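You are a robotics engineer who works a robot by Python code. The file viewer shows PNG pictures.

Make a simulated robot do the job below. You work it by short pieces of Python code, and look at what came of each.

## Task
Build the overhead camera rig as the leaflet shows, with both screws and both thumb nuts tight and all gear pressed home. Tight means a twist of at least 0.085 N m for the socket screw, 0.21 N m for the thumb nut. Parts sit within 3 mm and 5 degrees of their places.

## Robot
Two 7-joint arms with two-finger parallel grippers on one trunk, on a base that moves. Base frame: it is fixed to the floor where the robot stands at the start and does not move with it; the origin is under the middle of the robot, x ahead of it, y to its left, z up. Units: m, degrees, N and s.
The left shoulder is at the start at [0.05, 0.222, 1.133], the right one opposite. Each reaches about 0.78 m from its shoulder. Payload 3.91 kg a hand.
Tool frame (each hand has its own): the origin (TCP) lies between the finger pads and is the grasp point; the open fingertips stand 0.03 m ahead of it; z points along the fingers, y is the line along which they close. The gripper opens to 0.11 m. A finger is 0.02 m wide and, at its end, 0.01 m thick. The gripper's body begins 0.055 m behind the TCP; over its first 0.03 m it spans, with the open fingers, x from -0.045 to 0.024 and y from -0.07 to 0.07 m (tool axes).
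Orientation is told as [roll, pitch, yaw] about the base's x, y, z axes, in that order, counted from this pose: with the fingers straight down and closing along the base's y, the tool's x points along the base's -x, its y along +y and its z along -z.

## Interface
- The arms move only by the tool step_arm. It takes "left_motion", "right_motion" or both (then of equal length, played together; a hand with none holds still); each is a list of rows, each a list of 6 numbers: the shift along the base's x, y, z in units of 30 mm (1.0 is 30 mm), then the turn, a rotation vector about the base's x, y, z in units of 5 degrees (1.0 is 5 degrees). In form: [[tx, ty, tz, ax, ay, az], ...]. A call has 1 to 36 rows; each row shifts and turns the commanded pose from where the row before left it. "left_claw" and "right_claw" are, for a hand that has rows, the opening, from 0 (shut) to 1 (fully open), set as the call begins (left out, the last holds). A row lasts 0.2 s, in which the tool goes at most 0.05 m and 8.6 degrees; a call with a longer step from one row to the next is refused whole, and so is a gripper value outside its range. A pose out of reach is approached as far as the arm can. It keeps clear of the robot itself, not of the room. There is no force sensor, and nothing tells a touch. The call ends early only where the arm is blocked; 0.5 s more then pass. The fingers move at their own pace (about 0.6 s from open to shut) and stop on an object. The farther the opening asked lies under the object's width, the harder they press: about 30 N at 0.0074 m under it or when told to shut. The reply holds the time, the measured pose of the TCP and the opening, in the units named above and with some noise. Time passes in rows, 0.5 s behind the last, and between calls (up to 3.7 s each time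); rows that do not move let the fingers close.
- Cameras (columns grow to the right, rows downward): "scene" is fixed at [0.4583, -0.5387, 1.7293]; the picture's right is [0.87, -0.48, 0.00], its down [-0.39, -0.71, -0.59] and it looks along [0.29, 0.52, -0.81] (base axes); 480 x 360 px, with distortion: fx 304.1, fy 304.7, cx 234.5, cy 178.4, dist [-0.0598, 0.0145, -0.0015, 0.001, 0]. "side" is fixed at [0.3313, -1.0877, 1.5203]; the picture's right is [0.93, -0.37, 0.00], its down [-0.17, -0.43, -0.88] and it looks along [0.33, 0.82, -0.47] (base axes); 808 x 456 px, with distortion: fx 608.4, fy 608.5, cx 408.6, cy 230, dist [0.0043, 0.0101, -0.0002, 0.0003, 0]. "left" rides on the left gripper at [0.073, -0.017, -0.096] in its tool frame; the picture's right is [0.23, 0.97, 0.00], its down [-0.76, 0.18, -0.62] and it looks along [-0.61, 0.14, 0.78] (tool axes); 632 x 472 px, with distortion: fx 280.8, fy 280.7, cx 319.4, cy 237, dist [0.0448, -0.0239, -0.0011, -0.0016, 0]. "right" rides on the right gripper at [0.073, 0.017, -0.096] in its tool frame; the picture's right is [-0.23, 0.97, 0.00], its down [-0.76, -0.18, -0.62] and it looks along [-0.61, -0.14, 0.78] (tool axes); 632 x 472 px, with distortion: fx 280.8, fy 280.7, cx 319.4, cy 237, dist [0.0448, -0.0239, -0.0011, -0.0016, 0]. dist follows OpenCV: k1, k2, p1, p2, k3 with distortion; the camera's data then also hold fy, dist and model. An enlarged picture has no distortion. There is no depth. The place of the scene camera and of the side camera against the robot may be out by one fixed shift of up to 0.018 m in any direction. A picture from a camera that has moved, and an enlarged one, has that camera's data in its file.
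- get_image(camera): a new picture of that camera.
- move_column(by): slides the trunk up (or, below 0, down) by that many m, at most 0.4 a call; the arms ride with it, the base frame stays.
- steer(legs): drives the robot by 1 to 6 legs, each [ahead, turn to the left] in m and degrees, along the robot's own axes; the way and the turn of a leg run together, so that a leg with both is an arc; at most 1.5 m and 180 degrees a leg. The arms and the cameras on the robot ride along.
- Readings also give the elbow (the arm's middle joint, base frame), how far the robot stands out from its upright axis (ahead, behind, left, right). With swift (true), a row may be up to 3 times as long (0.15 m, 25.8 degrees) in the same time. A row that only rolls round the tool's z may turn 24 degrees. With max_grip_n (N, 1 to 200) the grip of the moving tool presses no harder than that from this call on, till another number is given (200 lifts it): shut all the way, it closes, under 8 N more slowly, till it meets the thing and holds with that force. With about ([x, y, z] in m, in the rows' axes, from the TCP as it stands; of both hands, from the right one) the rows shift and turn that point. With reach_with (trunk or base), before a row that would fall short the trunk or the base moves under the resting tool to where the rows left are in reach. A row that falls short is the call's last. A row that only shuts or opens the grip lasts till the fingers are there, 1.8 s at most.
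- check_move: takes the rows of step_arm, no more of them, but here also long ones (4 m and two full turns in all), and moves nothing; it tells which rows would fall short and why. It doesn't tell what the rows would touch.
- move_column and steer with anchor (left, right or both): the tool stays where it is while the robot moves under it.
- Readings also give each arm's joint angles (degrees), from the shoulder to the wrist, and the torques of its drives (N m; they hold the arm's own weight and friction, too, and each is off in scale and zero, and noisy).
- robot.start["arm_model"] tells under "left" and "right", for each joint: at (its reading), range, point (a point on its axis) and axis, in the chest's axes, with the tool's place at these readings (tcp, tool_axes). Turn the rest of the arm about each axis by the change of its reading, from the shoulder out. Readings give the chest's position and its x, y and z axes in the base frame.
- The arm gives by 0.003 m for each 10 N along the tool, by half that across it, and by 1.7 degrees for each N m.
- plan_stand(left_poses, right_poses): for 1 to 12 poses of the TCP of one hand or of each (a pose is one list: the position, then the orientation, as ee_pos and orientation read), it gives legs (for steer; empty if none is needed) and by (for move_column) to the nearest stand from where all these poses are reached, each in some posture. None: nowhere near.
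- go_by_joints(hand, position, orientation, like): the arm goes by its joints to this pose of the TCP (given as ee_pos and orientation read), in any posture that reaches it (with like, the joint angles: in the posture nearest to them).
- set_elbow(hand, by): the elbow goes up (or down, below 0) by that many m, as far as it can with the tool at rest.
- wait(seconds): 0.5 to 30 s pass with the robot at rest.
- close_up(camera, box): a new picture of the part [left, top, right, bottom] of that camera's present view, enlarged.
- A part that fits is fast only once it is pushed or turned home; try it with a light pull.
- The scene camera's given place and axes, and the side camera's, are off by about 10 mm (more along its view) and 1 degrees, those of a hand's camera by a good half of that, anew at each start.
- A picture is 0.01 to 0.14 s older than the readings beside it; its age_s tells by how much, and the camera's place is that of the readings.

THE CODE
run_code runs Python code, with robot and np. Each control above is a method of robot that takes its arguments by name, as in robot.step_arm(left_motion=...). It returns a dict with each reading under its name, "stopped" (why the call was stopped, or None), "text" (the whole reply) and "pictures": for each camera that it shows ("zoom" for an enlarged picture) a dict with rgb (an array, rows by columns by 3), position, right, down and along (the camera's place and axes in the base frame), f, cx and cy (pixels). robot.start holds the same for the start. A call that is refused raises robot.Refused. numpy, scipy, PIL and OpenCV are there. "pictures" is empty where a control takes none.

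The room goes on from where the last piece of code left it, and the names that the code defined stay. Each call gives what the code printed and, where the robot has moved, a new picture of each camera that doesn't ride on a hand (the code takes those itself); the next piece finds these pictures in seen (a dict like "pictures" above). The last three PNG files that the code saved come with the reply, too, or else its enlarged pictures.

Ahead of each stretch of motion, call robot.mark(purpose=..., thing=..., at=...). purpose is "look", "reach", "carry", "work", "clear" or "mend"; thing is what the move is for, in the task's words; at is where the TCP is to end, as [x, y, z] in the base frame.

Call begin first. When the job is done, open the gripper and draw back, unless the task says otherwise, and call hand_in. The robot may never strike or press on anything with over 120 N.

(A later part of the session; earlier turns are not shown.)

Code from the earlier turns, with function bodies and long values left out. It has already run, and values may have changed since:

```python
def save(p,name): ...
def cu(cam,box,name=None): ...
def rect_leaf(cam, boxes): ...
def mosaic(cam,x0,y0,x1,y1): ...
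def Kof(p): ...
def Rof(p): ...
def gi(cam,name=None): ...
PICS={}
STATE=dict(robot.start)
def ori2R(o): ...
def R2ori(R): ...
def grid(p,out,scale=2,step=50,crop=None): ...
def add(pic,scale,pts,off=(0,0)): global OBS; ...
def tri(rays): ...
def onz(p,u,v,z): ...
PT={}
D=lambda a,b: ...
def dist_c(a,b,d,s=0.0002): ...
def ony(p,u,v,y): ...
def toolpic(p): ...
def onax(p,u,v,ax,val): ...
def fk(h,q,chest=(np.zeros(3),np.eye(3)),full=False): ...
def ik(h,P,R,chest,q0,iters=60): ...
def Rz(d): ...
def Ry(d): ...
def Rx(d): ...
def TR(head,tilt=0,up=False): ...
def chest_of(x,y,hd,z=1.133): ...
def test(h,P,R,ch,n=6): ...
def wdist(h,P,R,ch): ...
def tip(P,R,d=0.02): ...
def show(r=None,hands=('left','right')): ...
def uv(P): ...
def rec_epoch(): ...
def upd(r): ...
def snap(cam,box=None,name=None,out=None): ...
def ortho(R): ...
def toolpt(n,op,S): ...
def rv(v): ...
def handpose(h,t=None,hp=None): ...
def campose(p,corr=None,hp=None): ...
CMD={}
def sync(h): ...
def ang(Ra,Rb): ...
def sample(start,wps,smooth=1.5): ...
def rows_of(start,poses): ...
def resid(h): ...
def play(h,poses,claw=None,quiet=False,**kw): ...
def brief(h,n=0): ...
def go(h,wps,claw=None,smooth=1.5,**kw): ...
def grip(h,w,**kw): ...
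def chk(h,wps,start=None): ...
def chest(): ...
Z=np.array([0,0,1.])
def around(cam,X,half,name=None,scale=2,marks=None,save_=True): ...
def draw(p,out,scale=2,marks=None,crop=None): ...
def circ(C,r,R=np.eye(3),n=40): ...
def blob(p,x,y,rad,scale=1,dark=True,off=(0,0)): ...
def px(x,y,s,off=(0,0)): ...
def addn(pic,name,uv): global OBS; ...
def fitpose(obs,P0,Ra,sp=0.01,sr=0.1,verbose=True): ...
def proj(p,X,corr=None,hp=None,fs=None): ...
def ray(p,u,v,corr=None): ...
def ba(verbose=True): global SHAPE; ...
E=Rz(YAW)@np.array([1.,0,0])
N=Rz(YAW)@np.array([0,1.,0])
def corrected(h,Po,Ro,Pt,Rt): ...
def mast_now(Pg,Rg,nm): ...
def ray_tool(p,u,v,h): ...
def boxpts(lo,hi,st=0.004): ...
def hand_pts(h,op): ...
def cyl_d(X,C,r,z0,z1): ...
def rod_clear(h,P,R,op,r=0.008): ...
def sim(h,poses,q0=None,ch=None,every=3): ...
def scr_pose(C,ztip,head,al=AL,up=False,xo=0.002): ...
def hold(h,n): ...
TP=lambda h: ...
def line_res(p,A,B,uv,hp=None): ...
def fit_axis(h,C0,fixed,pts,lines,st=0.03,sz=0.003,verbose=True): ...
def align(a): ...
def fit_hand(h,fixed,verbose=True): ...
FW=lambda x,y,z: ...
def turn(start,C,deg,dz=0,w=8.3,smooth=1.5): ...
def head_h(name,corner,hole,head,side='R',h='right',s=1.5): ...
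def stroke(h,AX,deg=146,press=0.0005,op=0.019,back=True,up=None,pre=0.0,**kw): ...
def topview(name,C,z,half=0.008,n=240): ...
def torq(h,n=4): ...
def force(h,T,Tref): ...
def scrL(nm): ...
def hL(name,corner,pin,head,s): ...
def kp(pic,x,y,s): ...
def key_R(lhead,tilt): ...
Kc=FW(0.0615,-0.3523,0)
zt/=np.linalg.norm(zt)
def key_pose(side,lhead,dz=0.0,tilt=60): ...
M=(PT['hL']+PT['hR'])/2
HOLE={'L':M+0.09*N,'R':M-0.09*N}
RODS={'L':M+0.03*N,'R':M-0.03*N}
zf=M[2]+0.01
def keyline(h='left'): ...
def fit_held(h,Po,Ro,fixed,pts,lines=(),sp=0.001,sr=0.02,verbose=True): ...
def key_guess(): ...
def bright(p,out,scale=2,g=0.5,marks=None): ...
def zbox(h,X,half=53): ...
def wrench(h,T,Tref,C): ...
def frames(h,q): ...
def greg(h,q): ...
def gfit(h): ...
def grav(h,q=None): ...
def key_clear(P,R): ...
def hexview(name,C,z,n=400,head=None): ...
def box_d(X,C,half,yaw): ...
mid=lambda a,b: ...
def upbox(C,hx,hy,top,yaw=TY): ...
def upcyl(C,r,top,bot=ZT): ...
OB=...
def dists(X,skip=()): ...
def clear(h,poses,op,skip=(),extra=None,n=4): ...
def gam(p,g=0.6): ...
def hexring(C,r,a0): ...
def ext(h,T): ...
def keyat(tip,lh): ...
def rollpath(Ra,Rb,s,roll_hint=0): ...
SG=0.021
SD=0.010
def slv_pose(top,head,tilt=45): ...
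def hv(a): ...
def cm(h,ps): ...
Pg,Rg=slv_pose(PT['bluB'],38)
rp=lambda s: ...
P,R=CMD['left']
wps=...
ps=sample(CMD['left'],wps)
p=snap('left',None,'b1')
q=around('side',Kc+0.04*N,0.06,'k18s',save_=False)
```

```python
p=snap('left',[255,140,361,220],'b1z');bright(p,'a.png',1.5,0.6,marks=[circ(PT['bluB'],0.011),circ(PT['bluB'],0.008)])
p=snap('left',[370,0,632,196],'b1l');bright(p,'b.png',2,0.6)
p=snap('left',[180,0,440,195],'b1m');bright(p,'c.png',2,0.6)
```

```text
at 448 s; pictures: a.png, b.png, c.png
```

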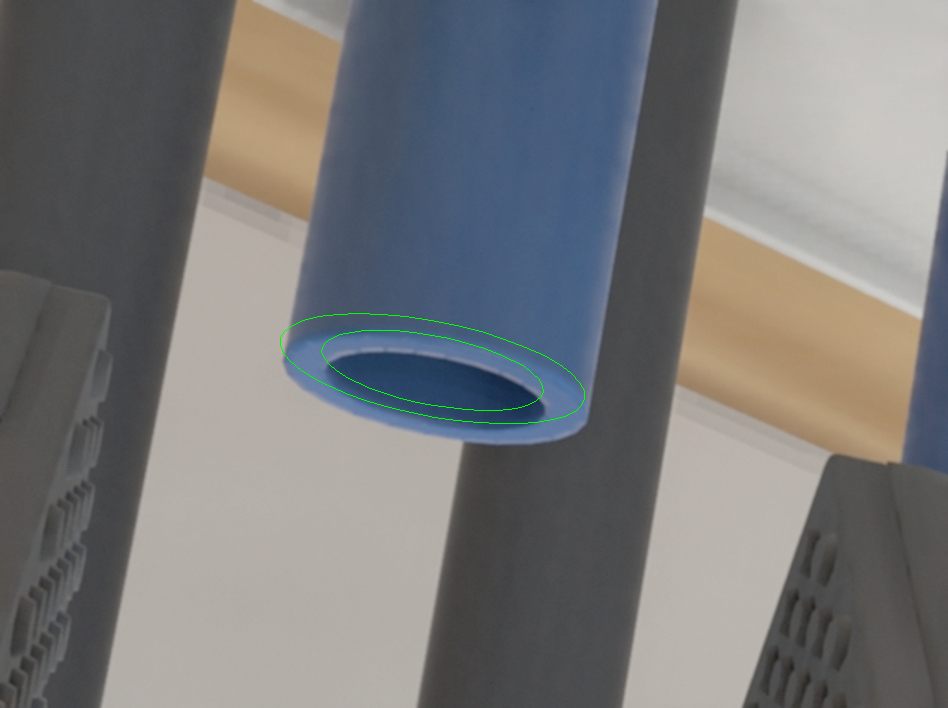

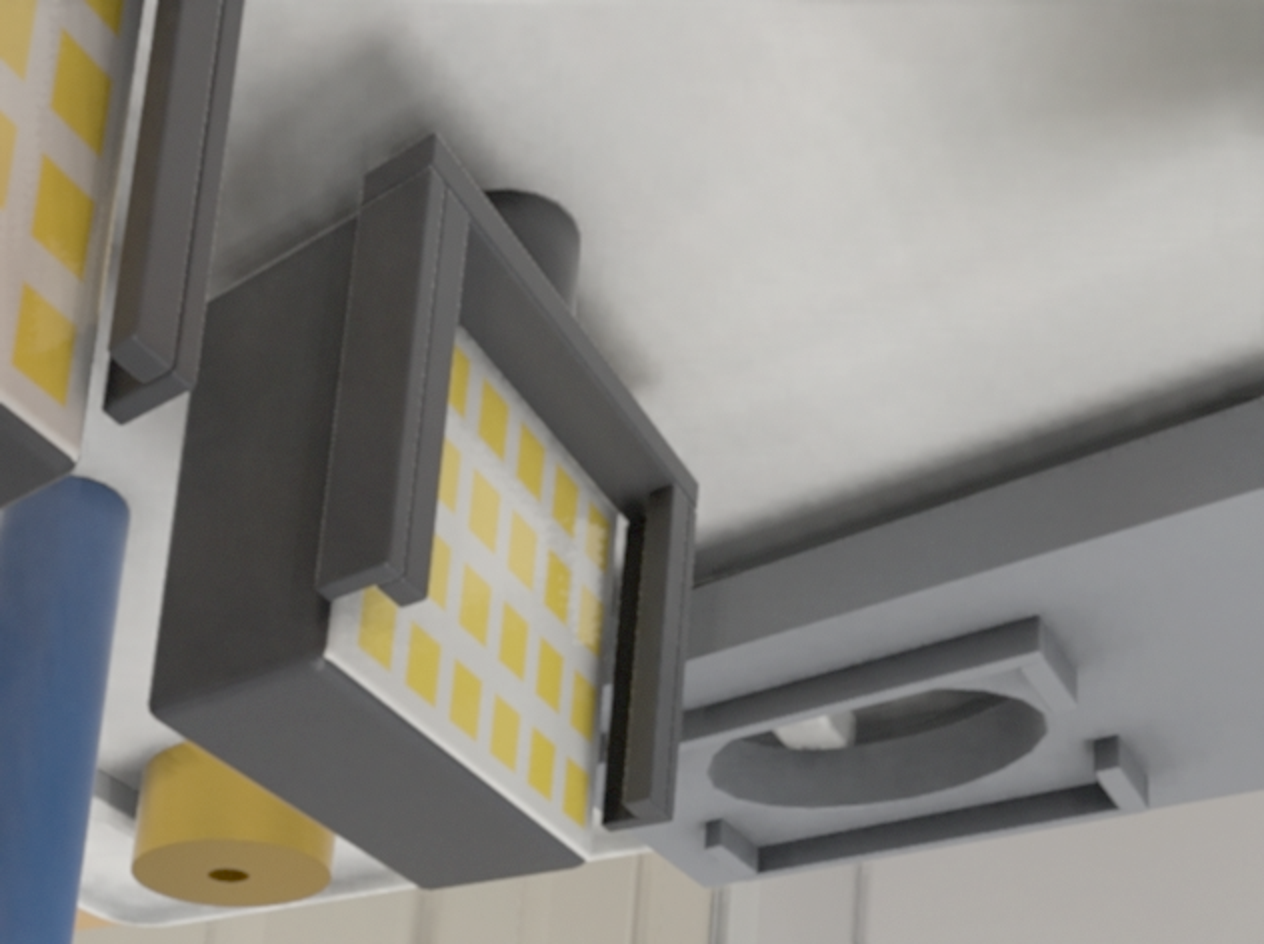

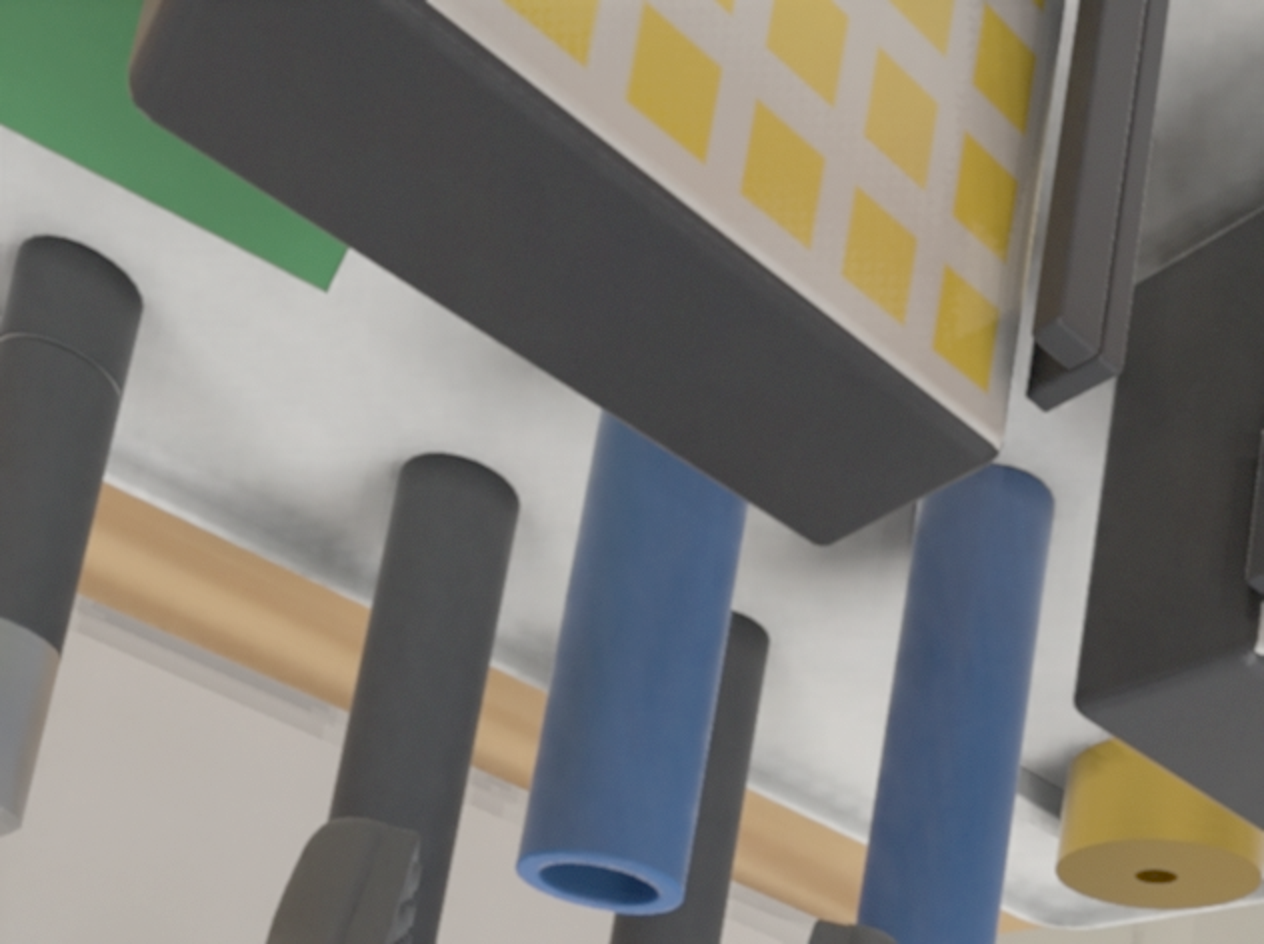

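```python
go('left',[(Pg,Rg,14)],claw=0.032)
grip('left',0.0,max_grip_n=6)
p=snap('left',None,'b2');bright(p,'a.png',1.5,0.7)
q=around('side',PT['bluB'],0.06,'b2s',save_=False);bright(q,'b.png',1.0,0.7)
```

```text
t449.6 n6 left [0.8196, 0.4356, 0.9127] res [ 0.  -1.3 -0.9] [ 0.12 -0.04 -0.03] op 32.1 q [41, 108, -91, 80, 49, -33, 101] tq [1.24, 10.57, 3.4, -2.44, -0.48, -0.11, 0.05] elb [0.49 0.37 1.23] cz 1.1799
t450.7 n1 left [0.8198, 0.4361, 0.9125] res [ 0.2 -0.8 -1.1] [ 0.12 -0.04 -0.03] op 21.3 q [41, 108, -91, 80, 49, -33, 101] tq [1.11, 10.55, 3.45, -2.67, -0.37, -0.15, -0.02] elb [0.49 0.37 1.23] cz 1.1799
at 451 s; pictures: scene, side, a.png, b.png
```

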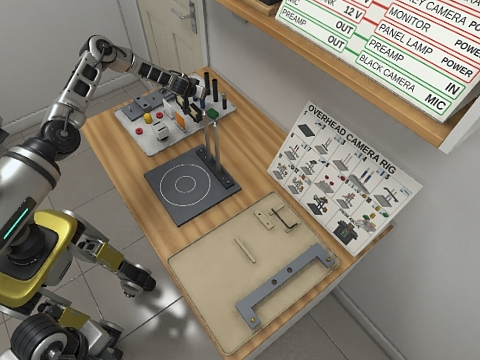

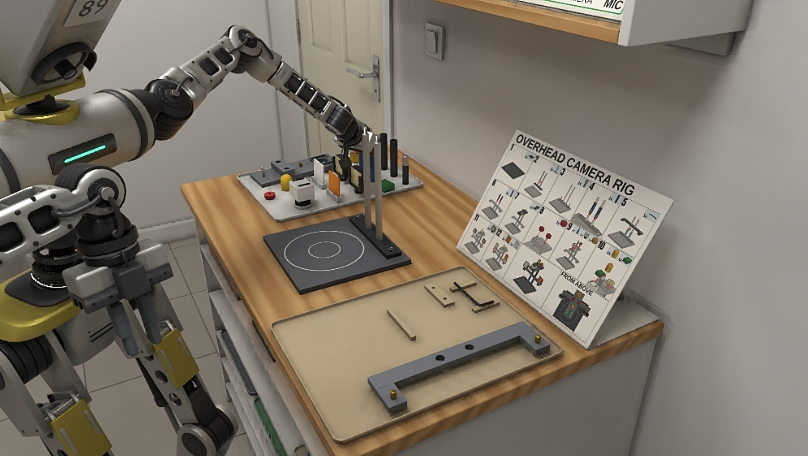

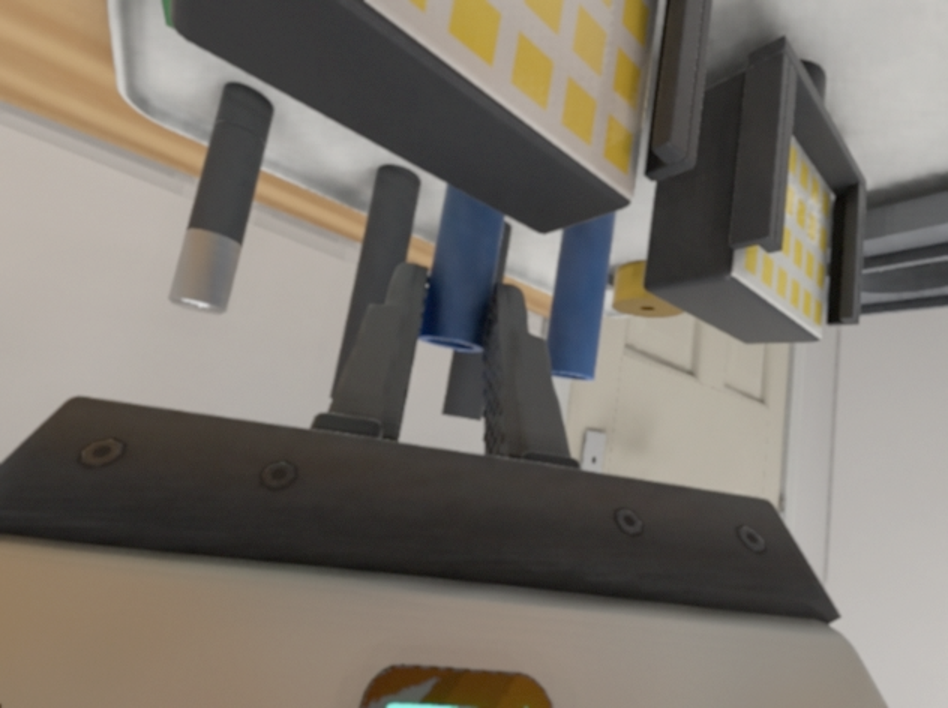

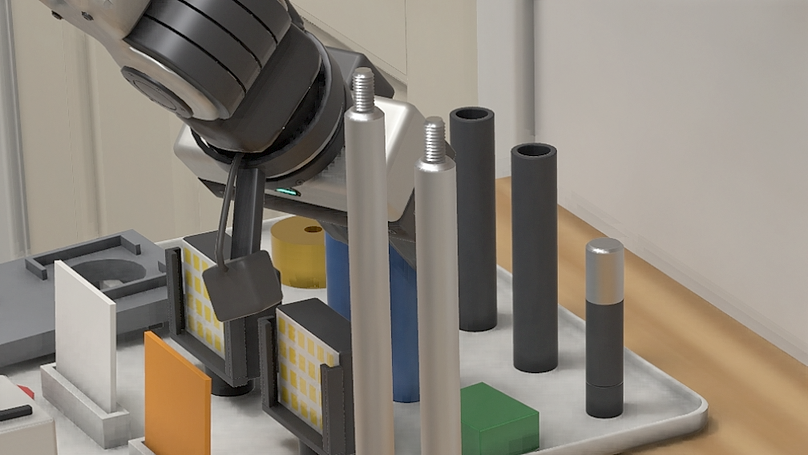

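```python
def part_pts(h,X):
    P,R=CMD[h];return (np.array(X)-P)@R
def cylpts(top,r,L,n=8):
    a=np.linspace(0,2*np.pi,12,endpoint=False)
    return np.vstack([np.c_[top[0]+r*np.cos(a),top[1]+r*np.sin(a),np.full(12,top[2]-L*s)] for s in np.linspace(0,1,n)])
def clear_part(poses,X,skip=(),n=4):
    best={}
    for i,(P,R) in enumerate(poses):
        for k,d in dists(X@R.T+P,skip).items():
            if k not in best or d<best[k][0]: best[k]=(d,i)
    print('part clear:',', '.join('%s %.1f@%d'%(k,v[0]*1000,v[1]) for k,v in sorted(best.items(),key=lambda kv:kv[1][0])[:n]))
OB.pop('bluB');XP=part_pts('left',cylpts(PT['bluB'],0.011,0.085));HR=15
Ph,Rh=slv_pose(RODS['R']+(0.263+0.085+0.004)*Z,HR)
ps=sample(CMD['left'],[(Pg+0.012*Z,Rg,12),(Pg+0.11*Z-0.01*E,Rg,40),(Ph+0.02*Z+0.11*N,TR(HR+5,45),42),(Ph+0.018*Z+0.01*N,Rh,35),(Ph+0.006*Z,Rh,12),(Ph,Rh,5)])
clear('left',ps,0.022);clear_part(ps[1:],XP,skip=('table',));sim('left',ps,every=5)
robot.mark(purpose='carry',thing='first blue sleeve onto the right rod',at=list(slv_pose(RODS['R']+0.095*Z,HR)[0]))
play('left',ps+[ps[-1]])
tip=RODS['R']+0.263*Z
p=around('left',tip+0.01*Z,0.045,'b3',save_=False);bright(p,'a.png',1.5,0.6)
q=around('side',tip+0.02*Z,0.03,'b3s',save_=False);bright(q,'b.png',1.5,0.7)
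q=around('scene',tip+0.02*Z,0.03,'b3c',save_=False);bright(q,'c.png',2,0.7)
```

```text
clear: bluA 23.5@0, orange 24.9@0, lampA 25.1@0, lampB 31.3@0
part clear: rodR 5.0@17, rodL 23.1@12, bat 35.7@0, lampB 36.2@1
0 [ 41. 108. -90.  80.  50. -33. 101.] err 0.0 elb [0.49 0.37 1.24] wr [0.71 0.35 1.05]
5 [ 40. 128. -71. 101.  64. -46.  84.] err 0.0 elb [0.42 0.38 1.31] wr [0.68 0.31 1.19]
10 [ 39. 139. -42. 123.  79. -64.  82.] err 0.0 elb [0.38 0.36 1.36] wr [0.6  0.18 1.31]
15 [ 14. 136.  -8. 122.  87. -73.  92.] err 0.0 elb [0.44 0.3  1.39] wr [0.58 0.05 1.34]
18 [ 11. 136.  -7. 122.  86. -72.  95.] err 0.0 elb [0.45 0.29 1.39] wr [0.58 0.05 1.32]
t454.9 n20 left [0.711, 0.0812, 1.1889] res [-1.   0.6  0.7] [0.09 0.23 0.14] op 21.3 q [13, 125, -2, 122, 80, -83, 94] tq [5.13, 7.13, 4.1, -2.91, -0.78, -0.03, -0.02] elb [0.48 0.32 1.35] cz 1.179
at 455 s; pictures: scene, side, a.png, b.png, c.png
```

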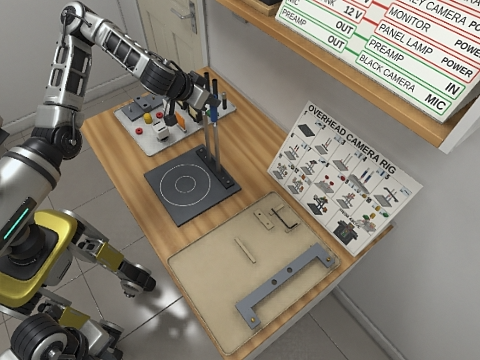

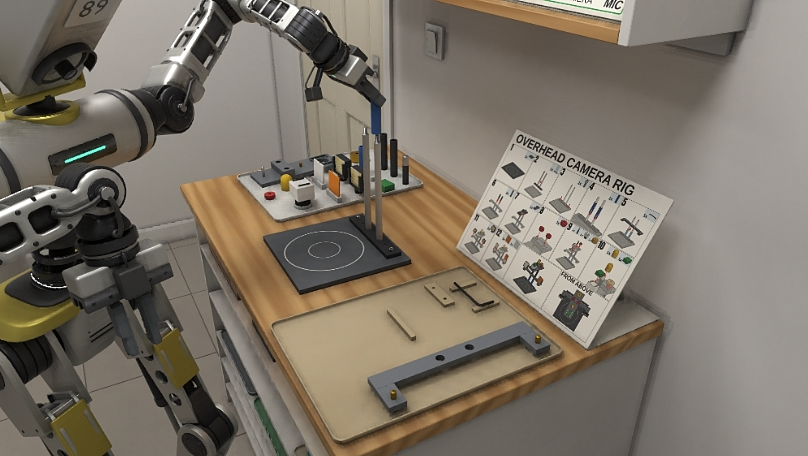

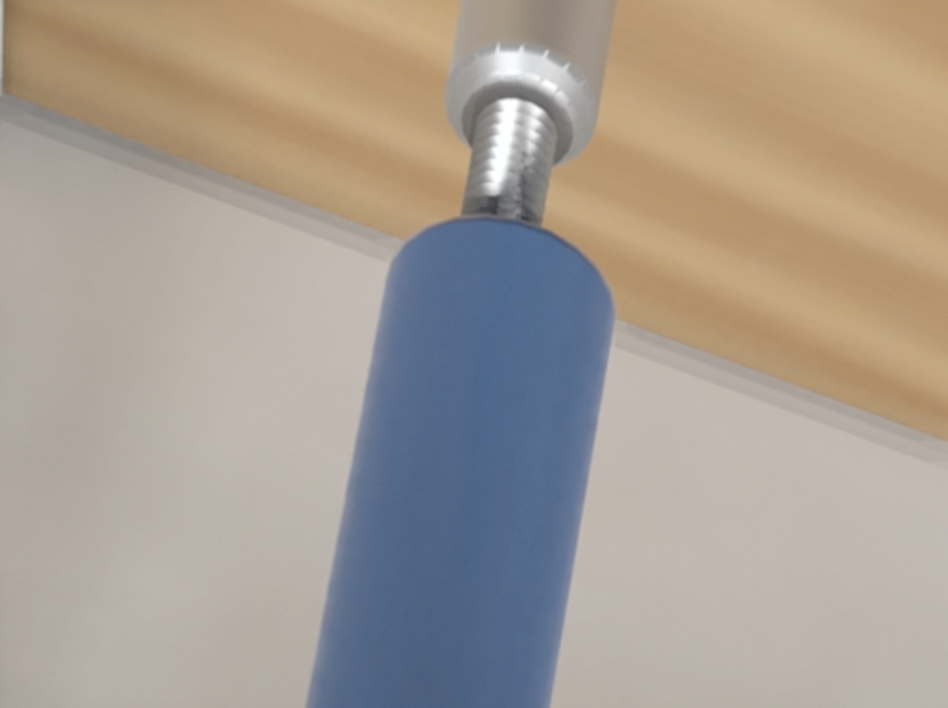

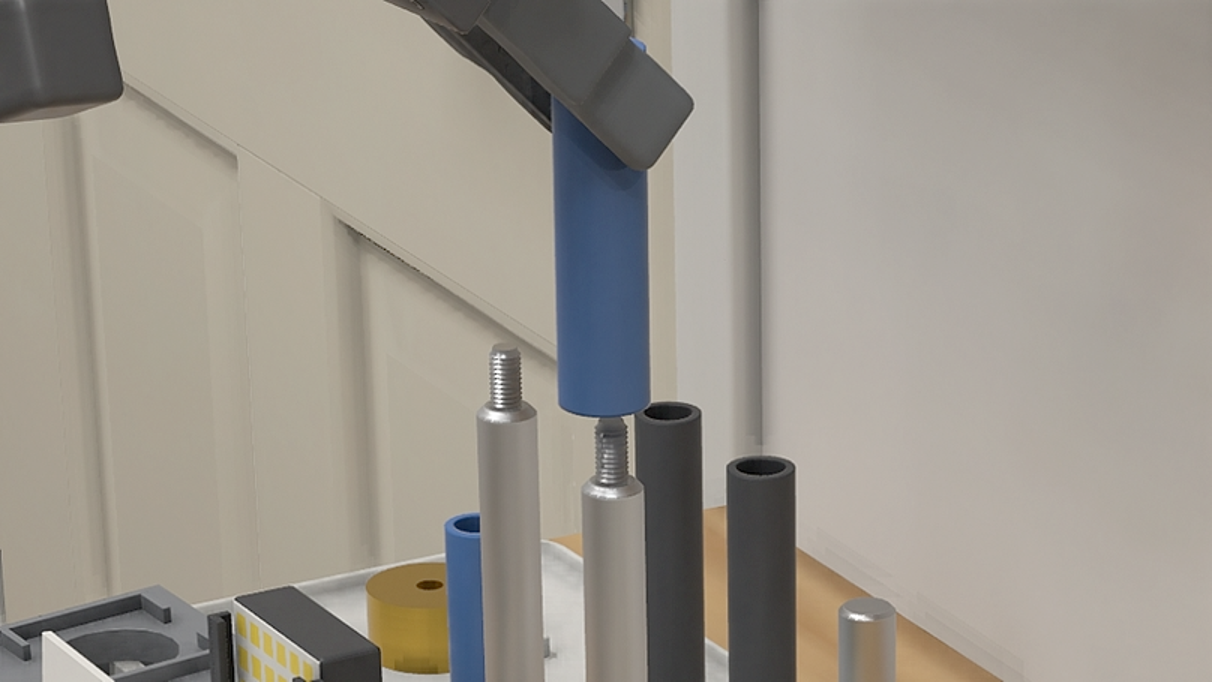

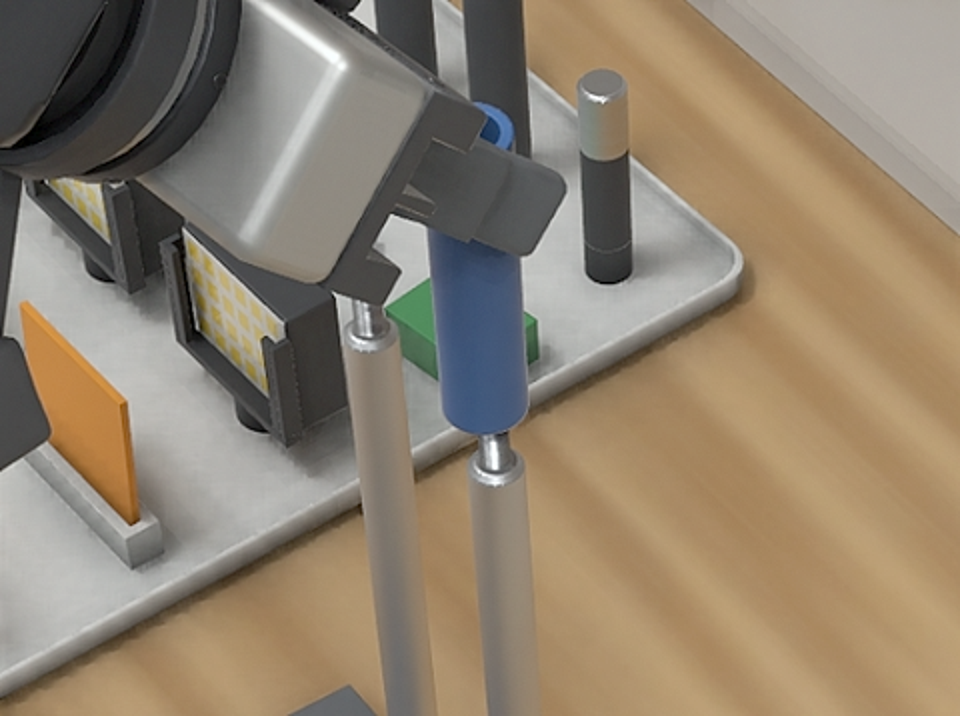

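```python
from scipy.ndimage import map_coordinates, gaussian_filter1d
def sil(k,C,r,z0,z1,win=0.0028,sides=(1,-1)):
    "silhouette of an upright cylinder near C between heights z0,z1: sideways direction, offset, radius"
    p=PICS[k];pos,_=campose(p);v=np.array([C[0]-pos[0],C[1]-pos[1],0]);D=np.linalg.norm(v);v/=D;u=np.array([v[1],-v[0],0])
    s=np.arange(-r-win-0.001,r+win+0.001,0.00005);zs=np.linspace(z0,z1,15)
    X=np.array([C[0],C[1],0])+s[None,:,None]*u+zs[:,None,None]*Z;uv=proj(p,X.reshape(-1,3));im=(p['rgb']/255.)**0.7
    I=np.stack([map_coordinates(im[...,c],[uv[:,1],uv[:,0]],order=1,mode='nearest').reshape(len(zs),-1) for c in range(3)],-1)
    g=np.linalg.norm(gaussian_filter1d(I,3,axis=1,order=1),axis=2);g=np.median(g,0)+g.mean(0)
    # best pair of edges 2r apart, then each refined
    os=np.arange(-win,win,0.00005);sc=sum(np.sqrt(np.interp(os+sg*r,s,g)) for sg in sides);o=os[sc.argmax()];e=[]
    for sg in sides:
        m=np.abs(s-o-sg*r)<0.0005;e.append(s[m][g[m].argmax()])
    if len(e)==2: return u,(e[0]+e[1])/2,(e[0]-e[1])/2
    return u,e[0]-sides[0]*r,r
def reloff(views,C,ra,za,rb,zb,verbose=True):
    "offset (x,y) of cylinder a from cylinder b"
    U=[];d=[]
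    for k in views:
        u,oa,r1=sil(k,C,ra,*za);_,ob,r2=sil(k,C,rb,*zb);U.append(u[:2]);d.append(oa-ob)
        if verbose: print(k,'u',np.round(u[:2],2),'a %.2f (D %.1f) b %.2f (D %.1f) diff %.2f'%(oa*1e3,r1*2e3,ob*1e3,r2*2e3,(oa-ob)*1e3))
    x=np.linalg.lstsq(np.array(U),np.array(d),rcond=None)[0];print('offset mm',np.round(x*1000,2),'res',np.round((np.array(U)@x-d)*1000,2));return np.r_[x,0]
zt_=M[2]+0.263;V=['b3','b3s','b3c']
dlo=reloff(V,RODS['R'],0.011,(zt_+0.008,zt_+0.022),0.0075,(zt_-0.035,zt_-0.022))
dhi=reloff(V,RODS['R'],0.011,(zt_+0.04,zt_+0.052),0.0075,(zt_-0.035,zt_-0.022))
q=snap('side',[330,120,430,260],'b3r')
for z in (0.03,0.1,0.17,0.23): print(z,[np.round(np.array(sil('b3r',RODS[s],0.0075,M[2]+z-.008,M[2]+z+.008)[1:])*1000,2) for s in 'LR'])
```

```text
b3 u [ 0.33 -0.94] a -1.63 (D 22.0) b -0.28 (D 15.1) diff -1.35
b3s u [ 0.95 -0.32] a -1.20 (D 21.7) b 0.22 (D 14.9) diff -1.43
b3c u [ 0.92 -0.39] a -1.00 (D 22.2) b 0.47 (D 14.6) diff -1.48
offset mm [-1.16  1.03] res [-0. -0.  0.]
b3 u [ 0.33 -0.94] a -1.55 (D 22.1) b -0.28 (D 15.1) diff -1.28
b3s u [ 0.95 -0.32] a -0.98 (D 21.6) b 0.22 (D 14.9) diff -1.20
b3c u [ 0.92 -0.39] a -0.88 (D 21.9) b 0.47 (D 14.6) diff -1.35
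offset mm [-0.98  1.02] res [-0.01 -0.05  0.05]
0.03 [array([-0.38,  7.52]), array([-0.48,  7.72])]
0.1 [array([-0.3 ,  7.45]), array([-0.03,  7.27])]
0.17 [array([-0.23,  7.32]), array([-0.18,  7.37])]
0.23 [array([-0.08,  7.42]), array([0.07, 7.52])]
at 455 s; pictures: 492_zoom.png
```

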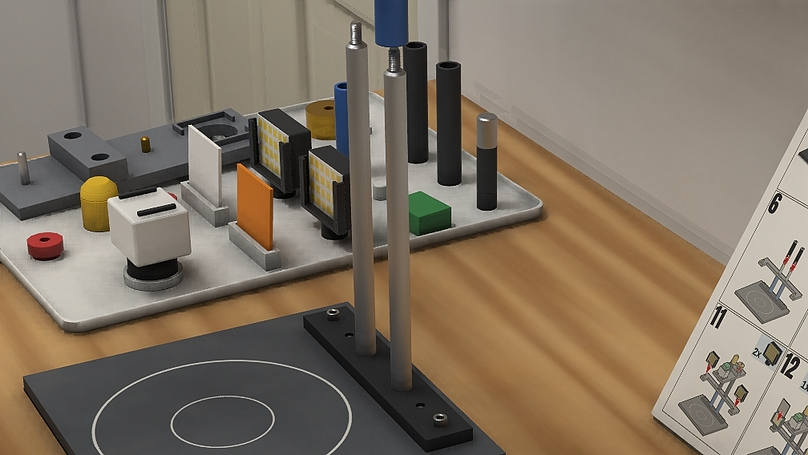

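```python
P,R=CMD['left'];d=-(dlo+dhi)/2
Pd=slv_pose(RODS['R']+0.095*Z,HR)[0]+d-0.0002*np.array([0.95,-0.32,0])
ps=sample(CMD['left'],[(P+d-0.004*Z,R,3),(P+d-0.017*Z,R,9),(P+d-0.028*Z,R,5),(Pd+0.012*Z,R,24),(Pd+0.002*Z,R,7),(Pd,R,2)])
sim('left',ps,every=6)
play('left',ps)
T=torq('left',2);print(np.round(ext('left',T),2))
p=snap('left',None,'b4');bright(p,'a.png',1.5,0.7)
q=snap('side',[330,165,430,265],'b4s');bright(q,'b.png',1.2,0.7,marks=[circ(RODS['R']+0.01*Z,0.011),circ(HOLE['R']+0.016*Z,0.005),circ(HOLE['L']+0.016*Z,0.005)])
```

```text
0 [ 12. 125.  -1. 122.  80. -83.  94.] err 0.0 elb [0.48 0.31 1.35] wr [0.58 0.05 1.32]
6 [  9. 122.  -6. 126.  73. -80. 100.] err 0.0 elb [0.49 0.31 1.34] wr [0.58 0.04 1.27]
12 [-12. 111.  -8. 129.  48. -77. 118.] err 0.0 elb [0.54 0.3  1.27] wr [0.58 0.04 1.14]
18 [-38. 107.   5. 125.  36. -75. 126.] err 0.0 elb [0.57 0.28 1.24] wr [0.58 0.04 1.07]
t458.7 n19 left [0.7118, 0.0805, 0.9319] res [-1.1  0.9  0.7] [0.14 0.04 0.04] op 21.3 q [-39, 106, 6, 125, 36, -76, 126] tq [7.06, 6.26, 3.78, 0.17, -0.54, -0.33, -0.02] elb [0.57 0.28 1.23] cz 1.1801
left J7 [ 0.   -0.01] mean [ 6.62   6.19   3.88   0.15  -0.54  -0.39  -0.005]
[ 0.29 -0.59 -0.23  0.19  0.08 -0.01 -0.  ]
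at 460 s; pictures: scene, side, a.png, b.png
```

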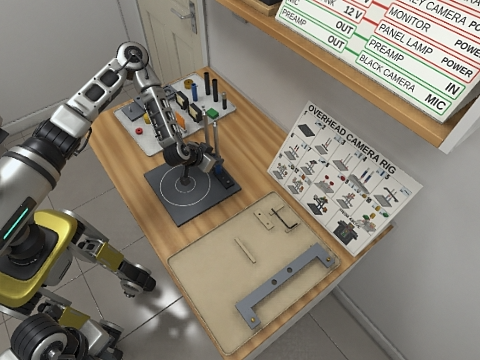

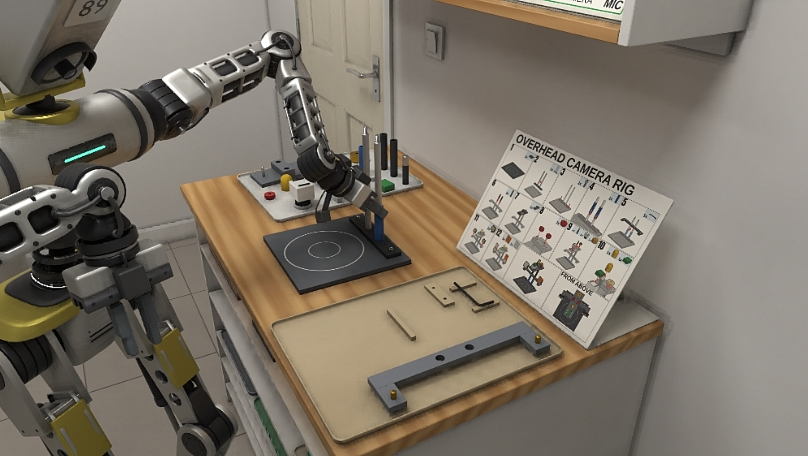

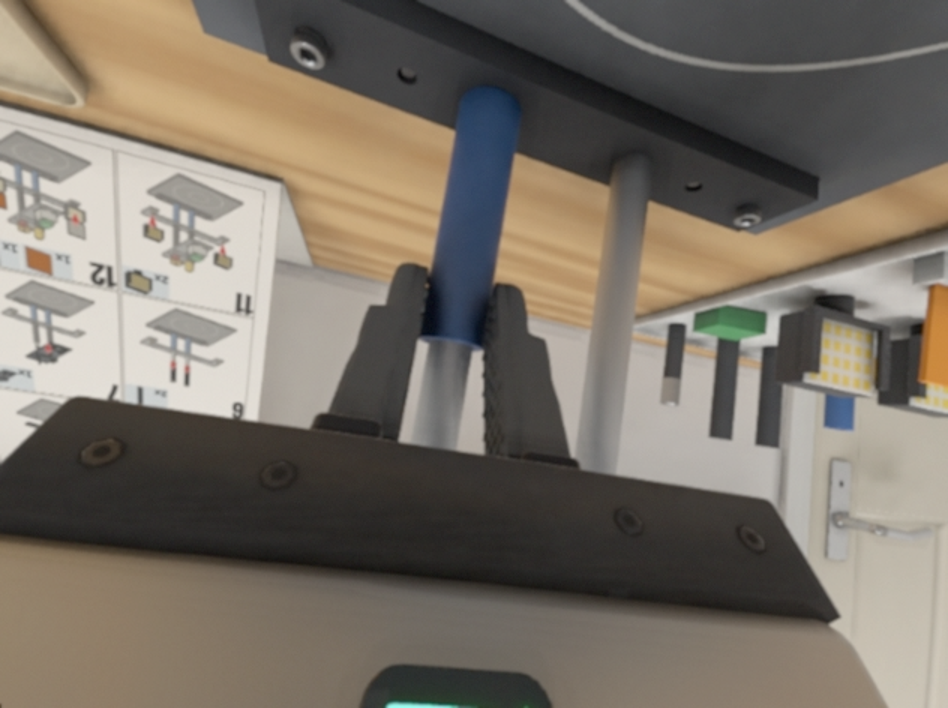

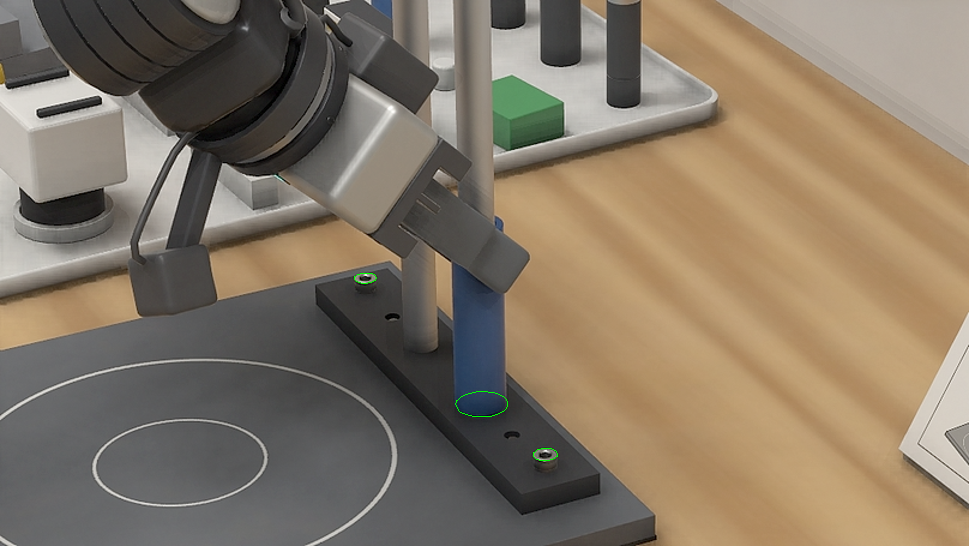

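```python
OB['rodL']=upcyl(RODS['L'],0.0075,M[2]+0.263);OB['rodR']=upcyl(RODS['R'],0.0075,M[2]+0.263)
OB['slvR']=upcyl(RODS['R'],0.011,zf+0.085)
P,R=CMD['left']
for hd in (30,38,45):
    Pg,Rg=slv_pose(PT['bluA'],hd);clear('left',[(Pg,Rg)],0.034,skip=('bluA',))
Pg,Rg=slv_pose(PT['bluA'],36)
wps=[(P-0.045*R[:,2],R,20),(np.array([0.655,0.11,0.975]),TR(18,40),35),(np.array([0.655,0.2,0.98]),TR(25,38),42),(np.array([0.725,0.38,0.98]),Rg,45),(Pg-0.055*Rg[:,2],Rg,40),(Pg-0.015*Rg[:,2],Rg,20),(Pg,Rg,10)]
ps=[CMD['left']]*2+sample(CMD['left'],wps);clear('left',ps[3:],0.034,skip=('bluA',),n=6);sim('left',ps,every=4);cm('left',ps)
```

```text
clear: lampA 22.3@0, orange 23.4@0, white 23.9@0, lampB 38.7@0
clear: lampA 20.2@0, orange 21.1@0, lampB 30.7@0, blkA 37.0@0
clear: lampA 18.7@0, orange 22.9@0, lampB 26.2@0, blkA 33.9@0
clear: slvR 7.7@0, rodR 8.6@0, lampA 20.7@15, orange 20.8@16, rodL 25.0@4, lampB 32.6@16
0 [-39. 107.   6. 125.  36. -76. 126.] err 0.0 elb [0.57 0.28 1.24] wr [0.58 0.04 1.07]
4 [-27. 104.   0. 133.  40. -83. 124.] err 0.0 elb [0.56 0.3  1.24] wr [0.55 0.04 1.1 ]
8 [ 12. 130. -56. 137.  44. -53. 131.] err 0.0 elb [0.47 0.32 1.36] wr [0.56 0.16 1.13]
12 [ 16. 130. -77. 113.  36. -33. 131.] err 0.0 elb [0.46 0.33 1.35] wr [0.62 0.3  1.11]
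16 [ 11. 115. -84.  81.  40. -14. 126.] err 0.0 elb [0.5  0.34 1.28] wr [0.68 0.41 1.07]
19 [  6. 109. -81.  72.  43. -11. 124.] err 0.0 elb [0.52 0.34 1.26] wr [0.7  0.42 1.05]
check (x1): every row is in reach
at 460 s; pictures: scene, side
```

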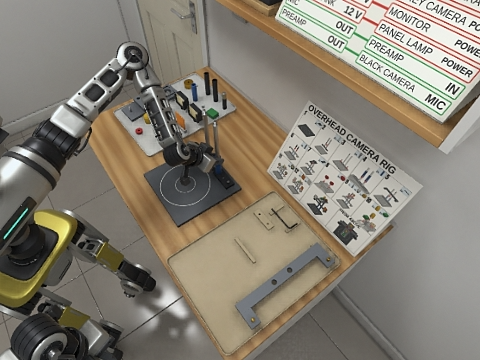

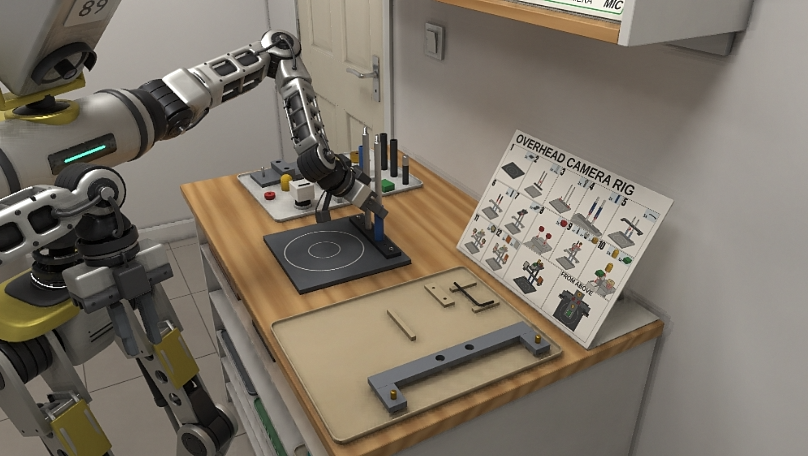

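```python
robot.mark(purpose='reach',thing='second blue sleeve',at=list(Pg))
play('left',ps,claw=0.034)
p=around('left',PT['bluA']-0.01*Z,0.035,'b5',save_=False);bright(p,'a.png',1.5,0.6,marks=[circ(PT['bluA'],0.011)])
u,o,r=sil('b5',PT['bluA'],0.011,PT['bluA'][2]-0.03,PT['bluA'][2]-0.02);print(u,o,r)
```

```text
t464.4 n20 left [0.8097, 0.4963, 0.9118] res [ 0.8 -0.4 -1.8] [-0.17 -0.    0.06] op 34.5 q [6, 109, -81, 72, 43, -10, 124] tq [1.58, 14.15, 1.01, -3.92, -0.19, -0.31, 0.05] elb [0.52 0.34 1.26] cz 1.1801
[ 0.6526 -0.7577  0.    ] 0.0005999999999999053 0.010949999999999932
at 464 s; pictures: scene, side, a.png
```

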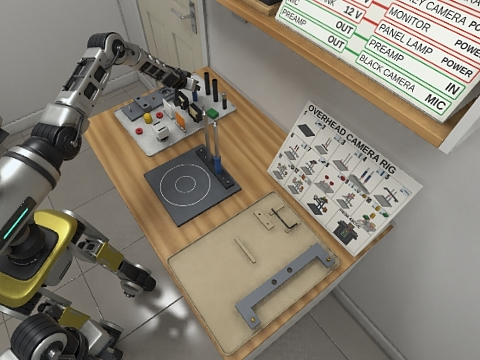

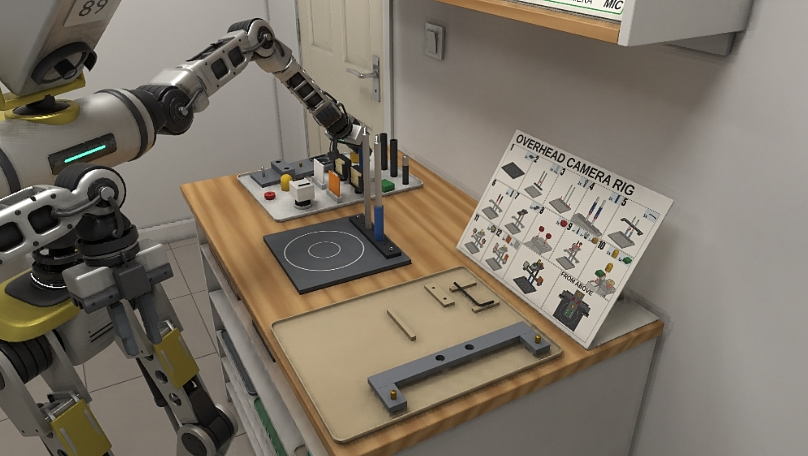

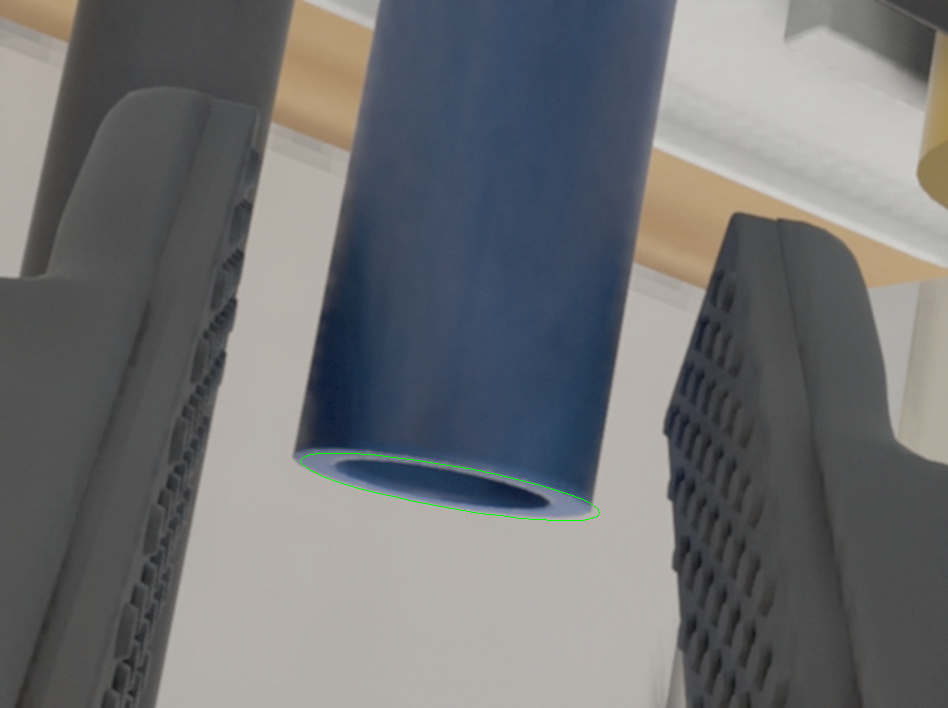

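```python
grip('left',0.0,max_grip_n=6)
OB.pop('bluA');XP=part_pts('left',cylpts(PT['bluA'],0.011,0.085));HR=15
d0=np.array([0.0006,-0.0005,0])
Ph,Rh=slv_pose(RODS['L']+(0.263+0.085+0.004)*Z+d0,HR)
ps=sample(CMD['left'],[(Pg+0.014*Z,Rg,12),(Pg+0.11*Z-0.01*E,Rg,40),(Ph+0.018*Z+0.09*N,TR(HR+5,45),42),(Ph+0.014*Z+0.01*N,Rh,35),(Ph+0.005*Z,Rh,12),(Ph,Rh,5)])
clear('left',ps,0.022);clear_part(ps[1:],XP,skip=('table',))
robot.mark(purpose='carry',thing='second blue sleeve onto the left rod',at=list(slv_pose(RODS['L']+0.095*Z,HR)[0]))
play('left',ps+[ps[-1]])
def slv_look(side,nm):
    tip=RODS[side]+0.263*Z
    p=around('left',tip+0.01*Z,0.05,nm,save_=False);bright(p,'a.png',1.2,0.6)
    q=around('side',tip+0.02*Z,0.03,nm+'s',save_=False);bright(q,'b.png',1.2,0.7)
    q=around('scene',tip+0.02*Z,0.03,nm+'c',save_=False);V=[nm,nm+'s',nm+'c']
    return reloff(V,RODS[side],0.011,(zt_+0.008,zt_+0.022),0.0075,(zt_-0.035,zt_-0.022)),reloff(V,RODS[side],0.011,(zt_+0.04,zt_+0.052),0.0075,(zt_-0.035,zt_-0.022))
dlo,dhi=slv_look('L','b6')
```

```text
t465.7 n1 left [0.81, 0.4962, 0.9119] res [ 1.1 -0.5 -1.7] [ 0.06 -0.08  0.1 ] op 20.8 q [6, 109, -81, 72, 43, -11, 125] tq [1.58, 14.18, 1.17, -3.95, -0.14, -0.39, 0.02] elb [0.52 0.34 1.26] cz 1.1801
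clear: orange 24.8@0, lampA 25.4@0, lampB 35.9@0, white 37.3@0
part clear: rodL 4.8@16, lampA 35.6@1, rodR 41.1@16, blkA 49.0@0
t470.3 n19 left [0.7049, 0.1397, 1.1886] res [-0.6  0.1  0.4] [ 0.09 -0.08  0.07] op 20.8 q [36, 123, -21, 126, 78, -84, 85] tq [3.09, 6.63, 4.15, -2.85, -0.84, 0.15, -0.04] elb [0.45 0.36 1.31] cz 1.1785
b6 u [ 0.34 -0.94] a -0.00 (D 22.0) b 0.07 (D 14.9) diff -0.08
b6s u [ 0.96 -0.3 ] a -0.53 (D 21.6) b 0.20 (D 14.9) diff -0.73
b6c u [ 0.93 -0.36] a -0.25 (D 21.7) b 0.20 (D 15.5) diff -0.45
offset mm [-0.69 -0.17] res [ 0.01  0.12 -0.13]
b6 u [ 0.34 -0.94] a 0.07 (D 21.9) b 0.07 (D 14.9) diff -0.00
b6s u [ 0.96 -0.3 ] a -0.43 (D 21.6) b 0.20 (D 14.9) diff -0.63
b6c u [ 0.93 -0.36] a -0.13 (D 21.7) b 0.20 (D 15.5) diff -0.33
offset mm [-0.58 -0.22] res [ 0.01  0.13 -0.14]
at 470 s; pictures: scene, side, a.png, b.png
```

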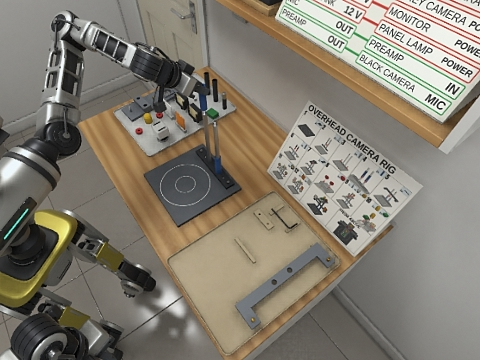

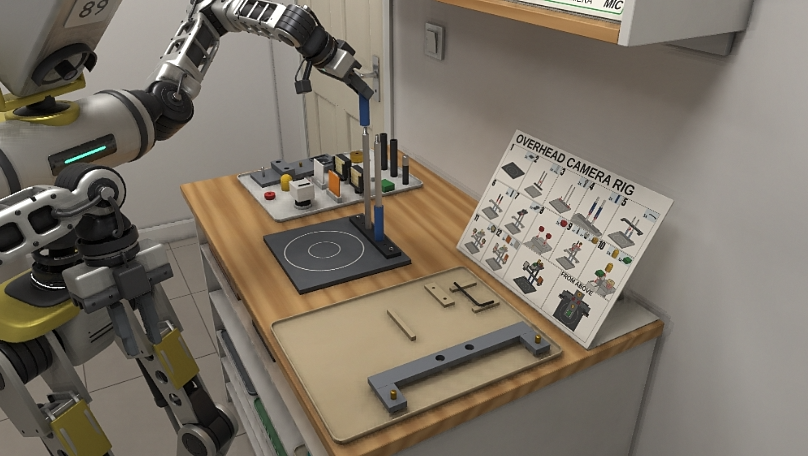

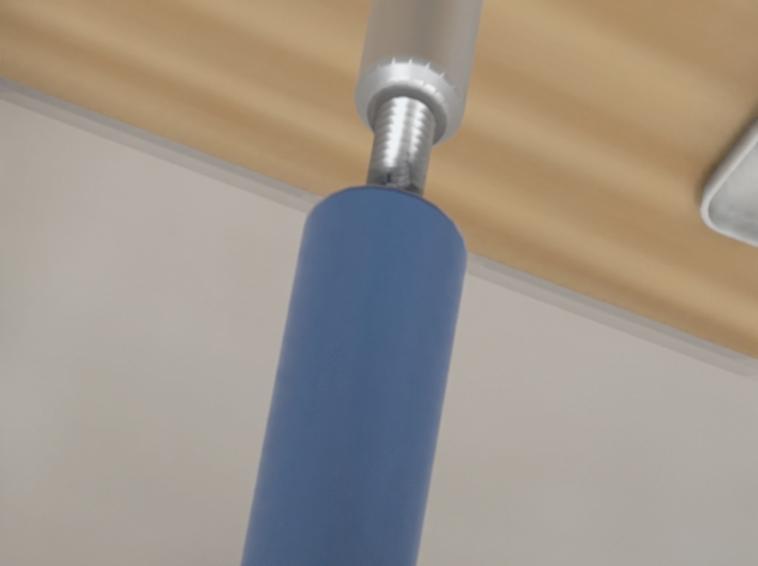

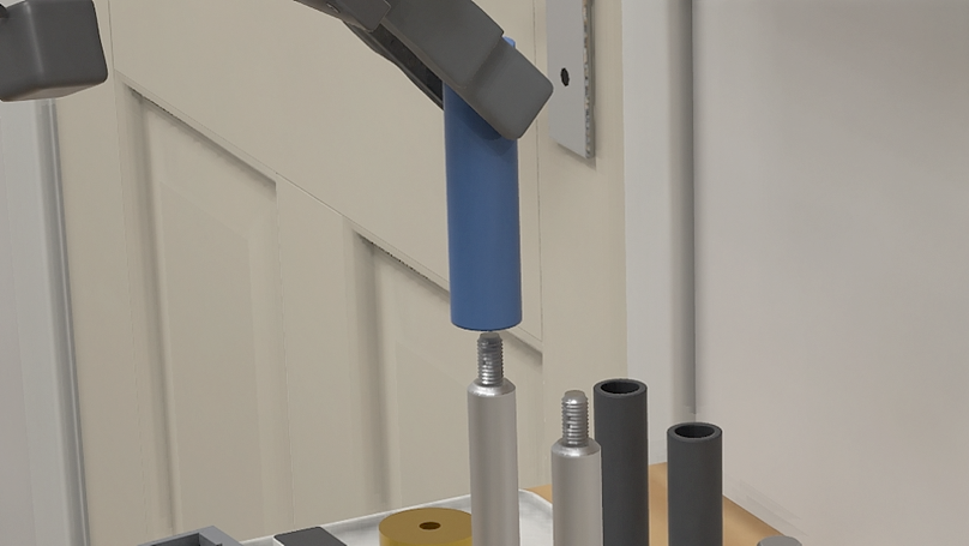

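```python
def slv_down(side,ztop,dlo,dhi,dz=-0.0013):
    P,R=CMD['left'];d=-(dlo+dhi)/2
    Pd=P+d-0.0002*np.array([0.95,-0.32,0]);Pd[2]=slv_pose(np.array([0,0,ztop]),0)[0][2]+dz
    ps=sample(CMD['left'],[(P+d-0.004*Z,R,3),(P+d-0.017*Z,R,9),(P+d-0.028*Z,R,5),(Pd+0.012*Z,R,24),(Pd+0.002*Z,R,7),(Pd,R,2)])
    play('left',ps);print('ext',np.round(ext('left',STATE['left_joint torques']),2))
slv_down('L',zf+0.085,dlo,dhi)
q=snap('side',[330,165,430,265],'b7s');bright(q,'b.png',1.2,0.7,marks=[circ(RODS['L']+0.01*Z,0.011),circ(HOLE['R']+0.016*Z,0.005),circ(HOLE['L']+0.016*Z,0.005)])
q=snap('side',[350,300,570,424],'bar_s');bright(q,'a.png',2,0.8)
q=snap('scene',[225,228,360,329],'bar_c');bright(q,'c.png',3,0.8)
```

```text
t474.4 n19 left [0.7057, 0.1397, 0.9292] res [-0.2 -0.2 -0.7] [ 0.12 -0.17  0.07] op 20.8 q [23, 101, -57, 129, 29, -73, 119] tq [2.41, 6.66, 2.85, 0.39, -0.21, 0.03, 0.07] elb [0.52 0.34 1.22] cz 1.1786
ext [-1.69 -2.18 -1.37  0.09  0.46  0.34  0.07]
at 474 s; pictures: scene, side, b.png, a.png, c.png
```

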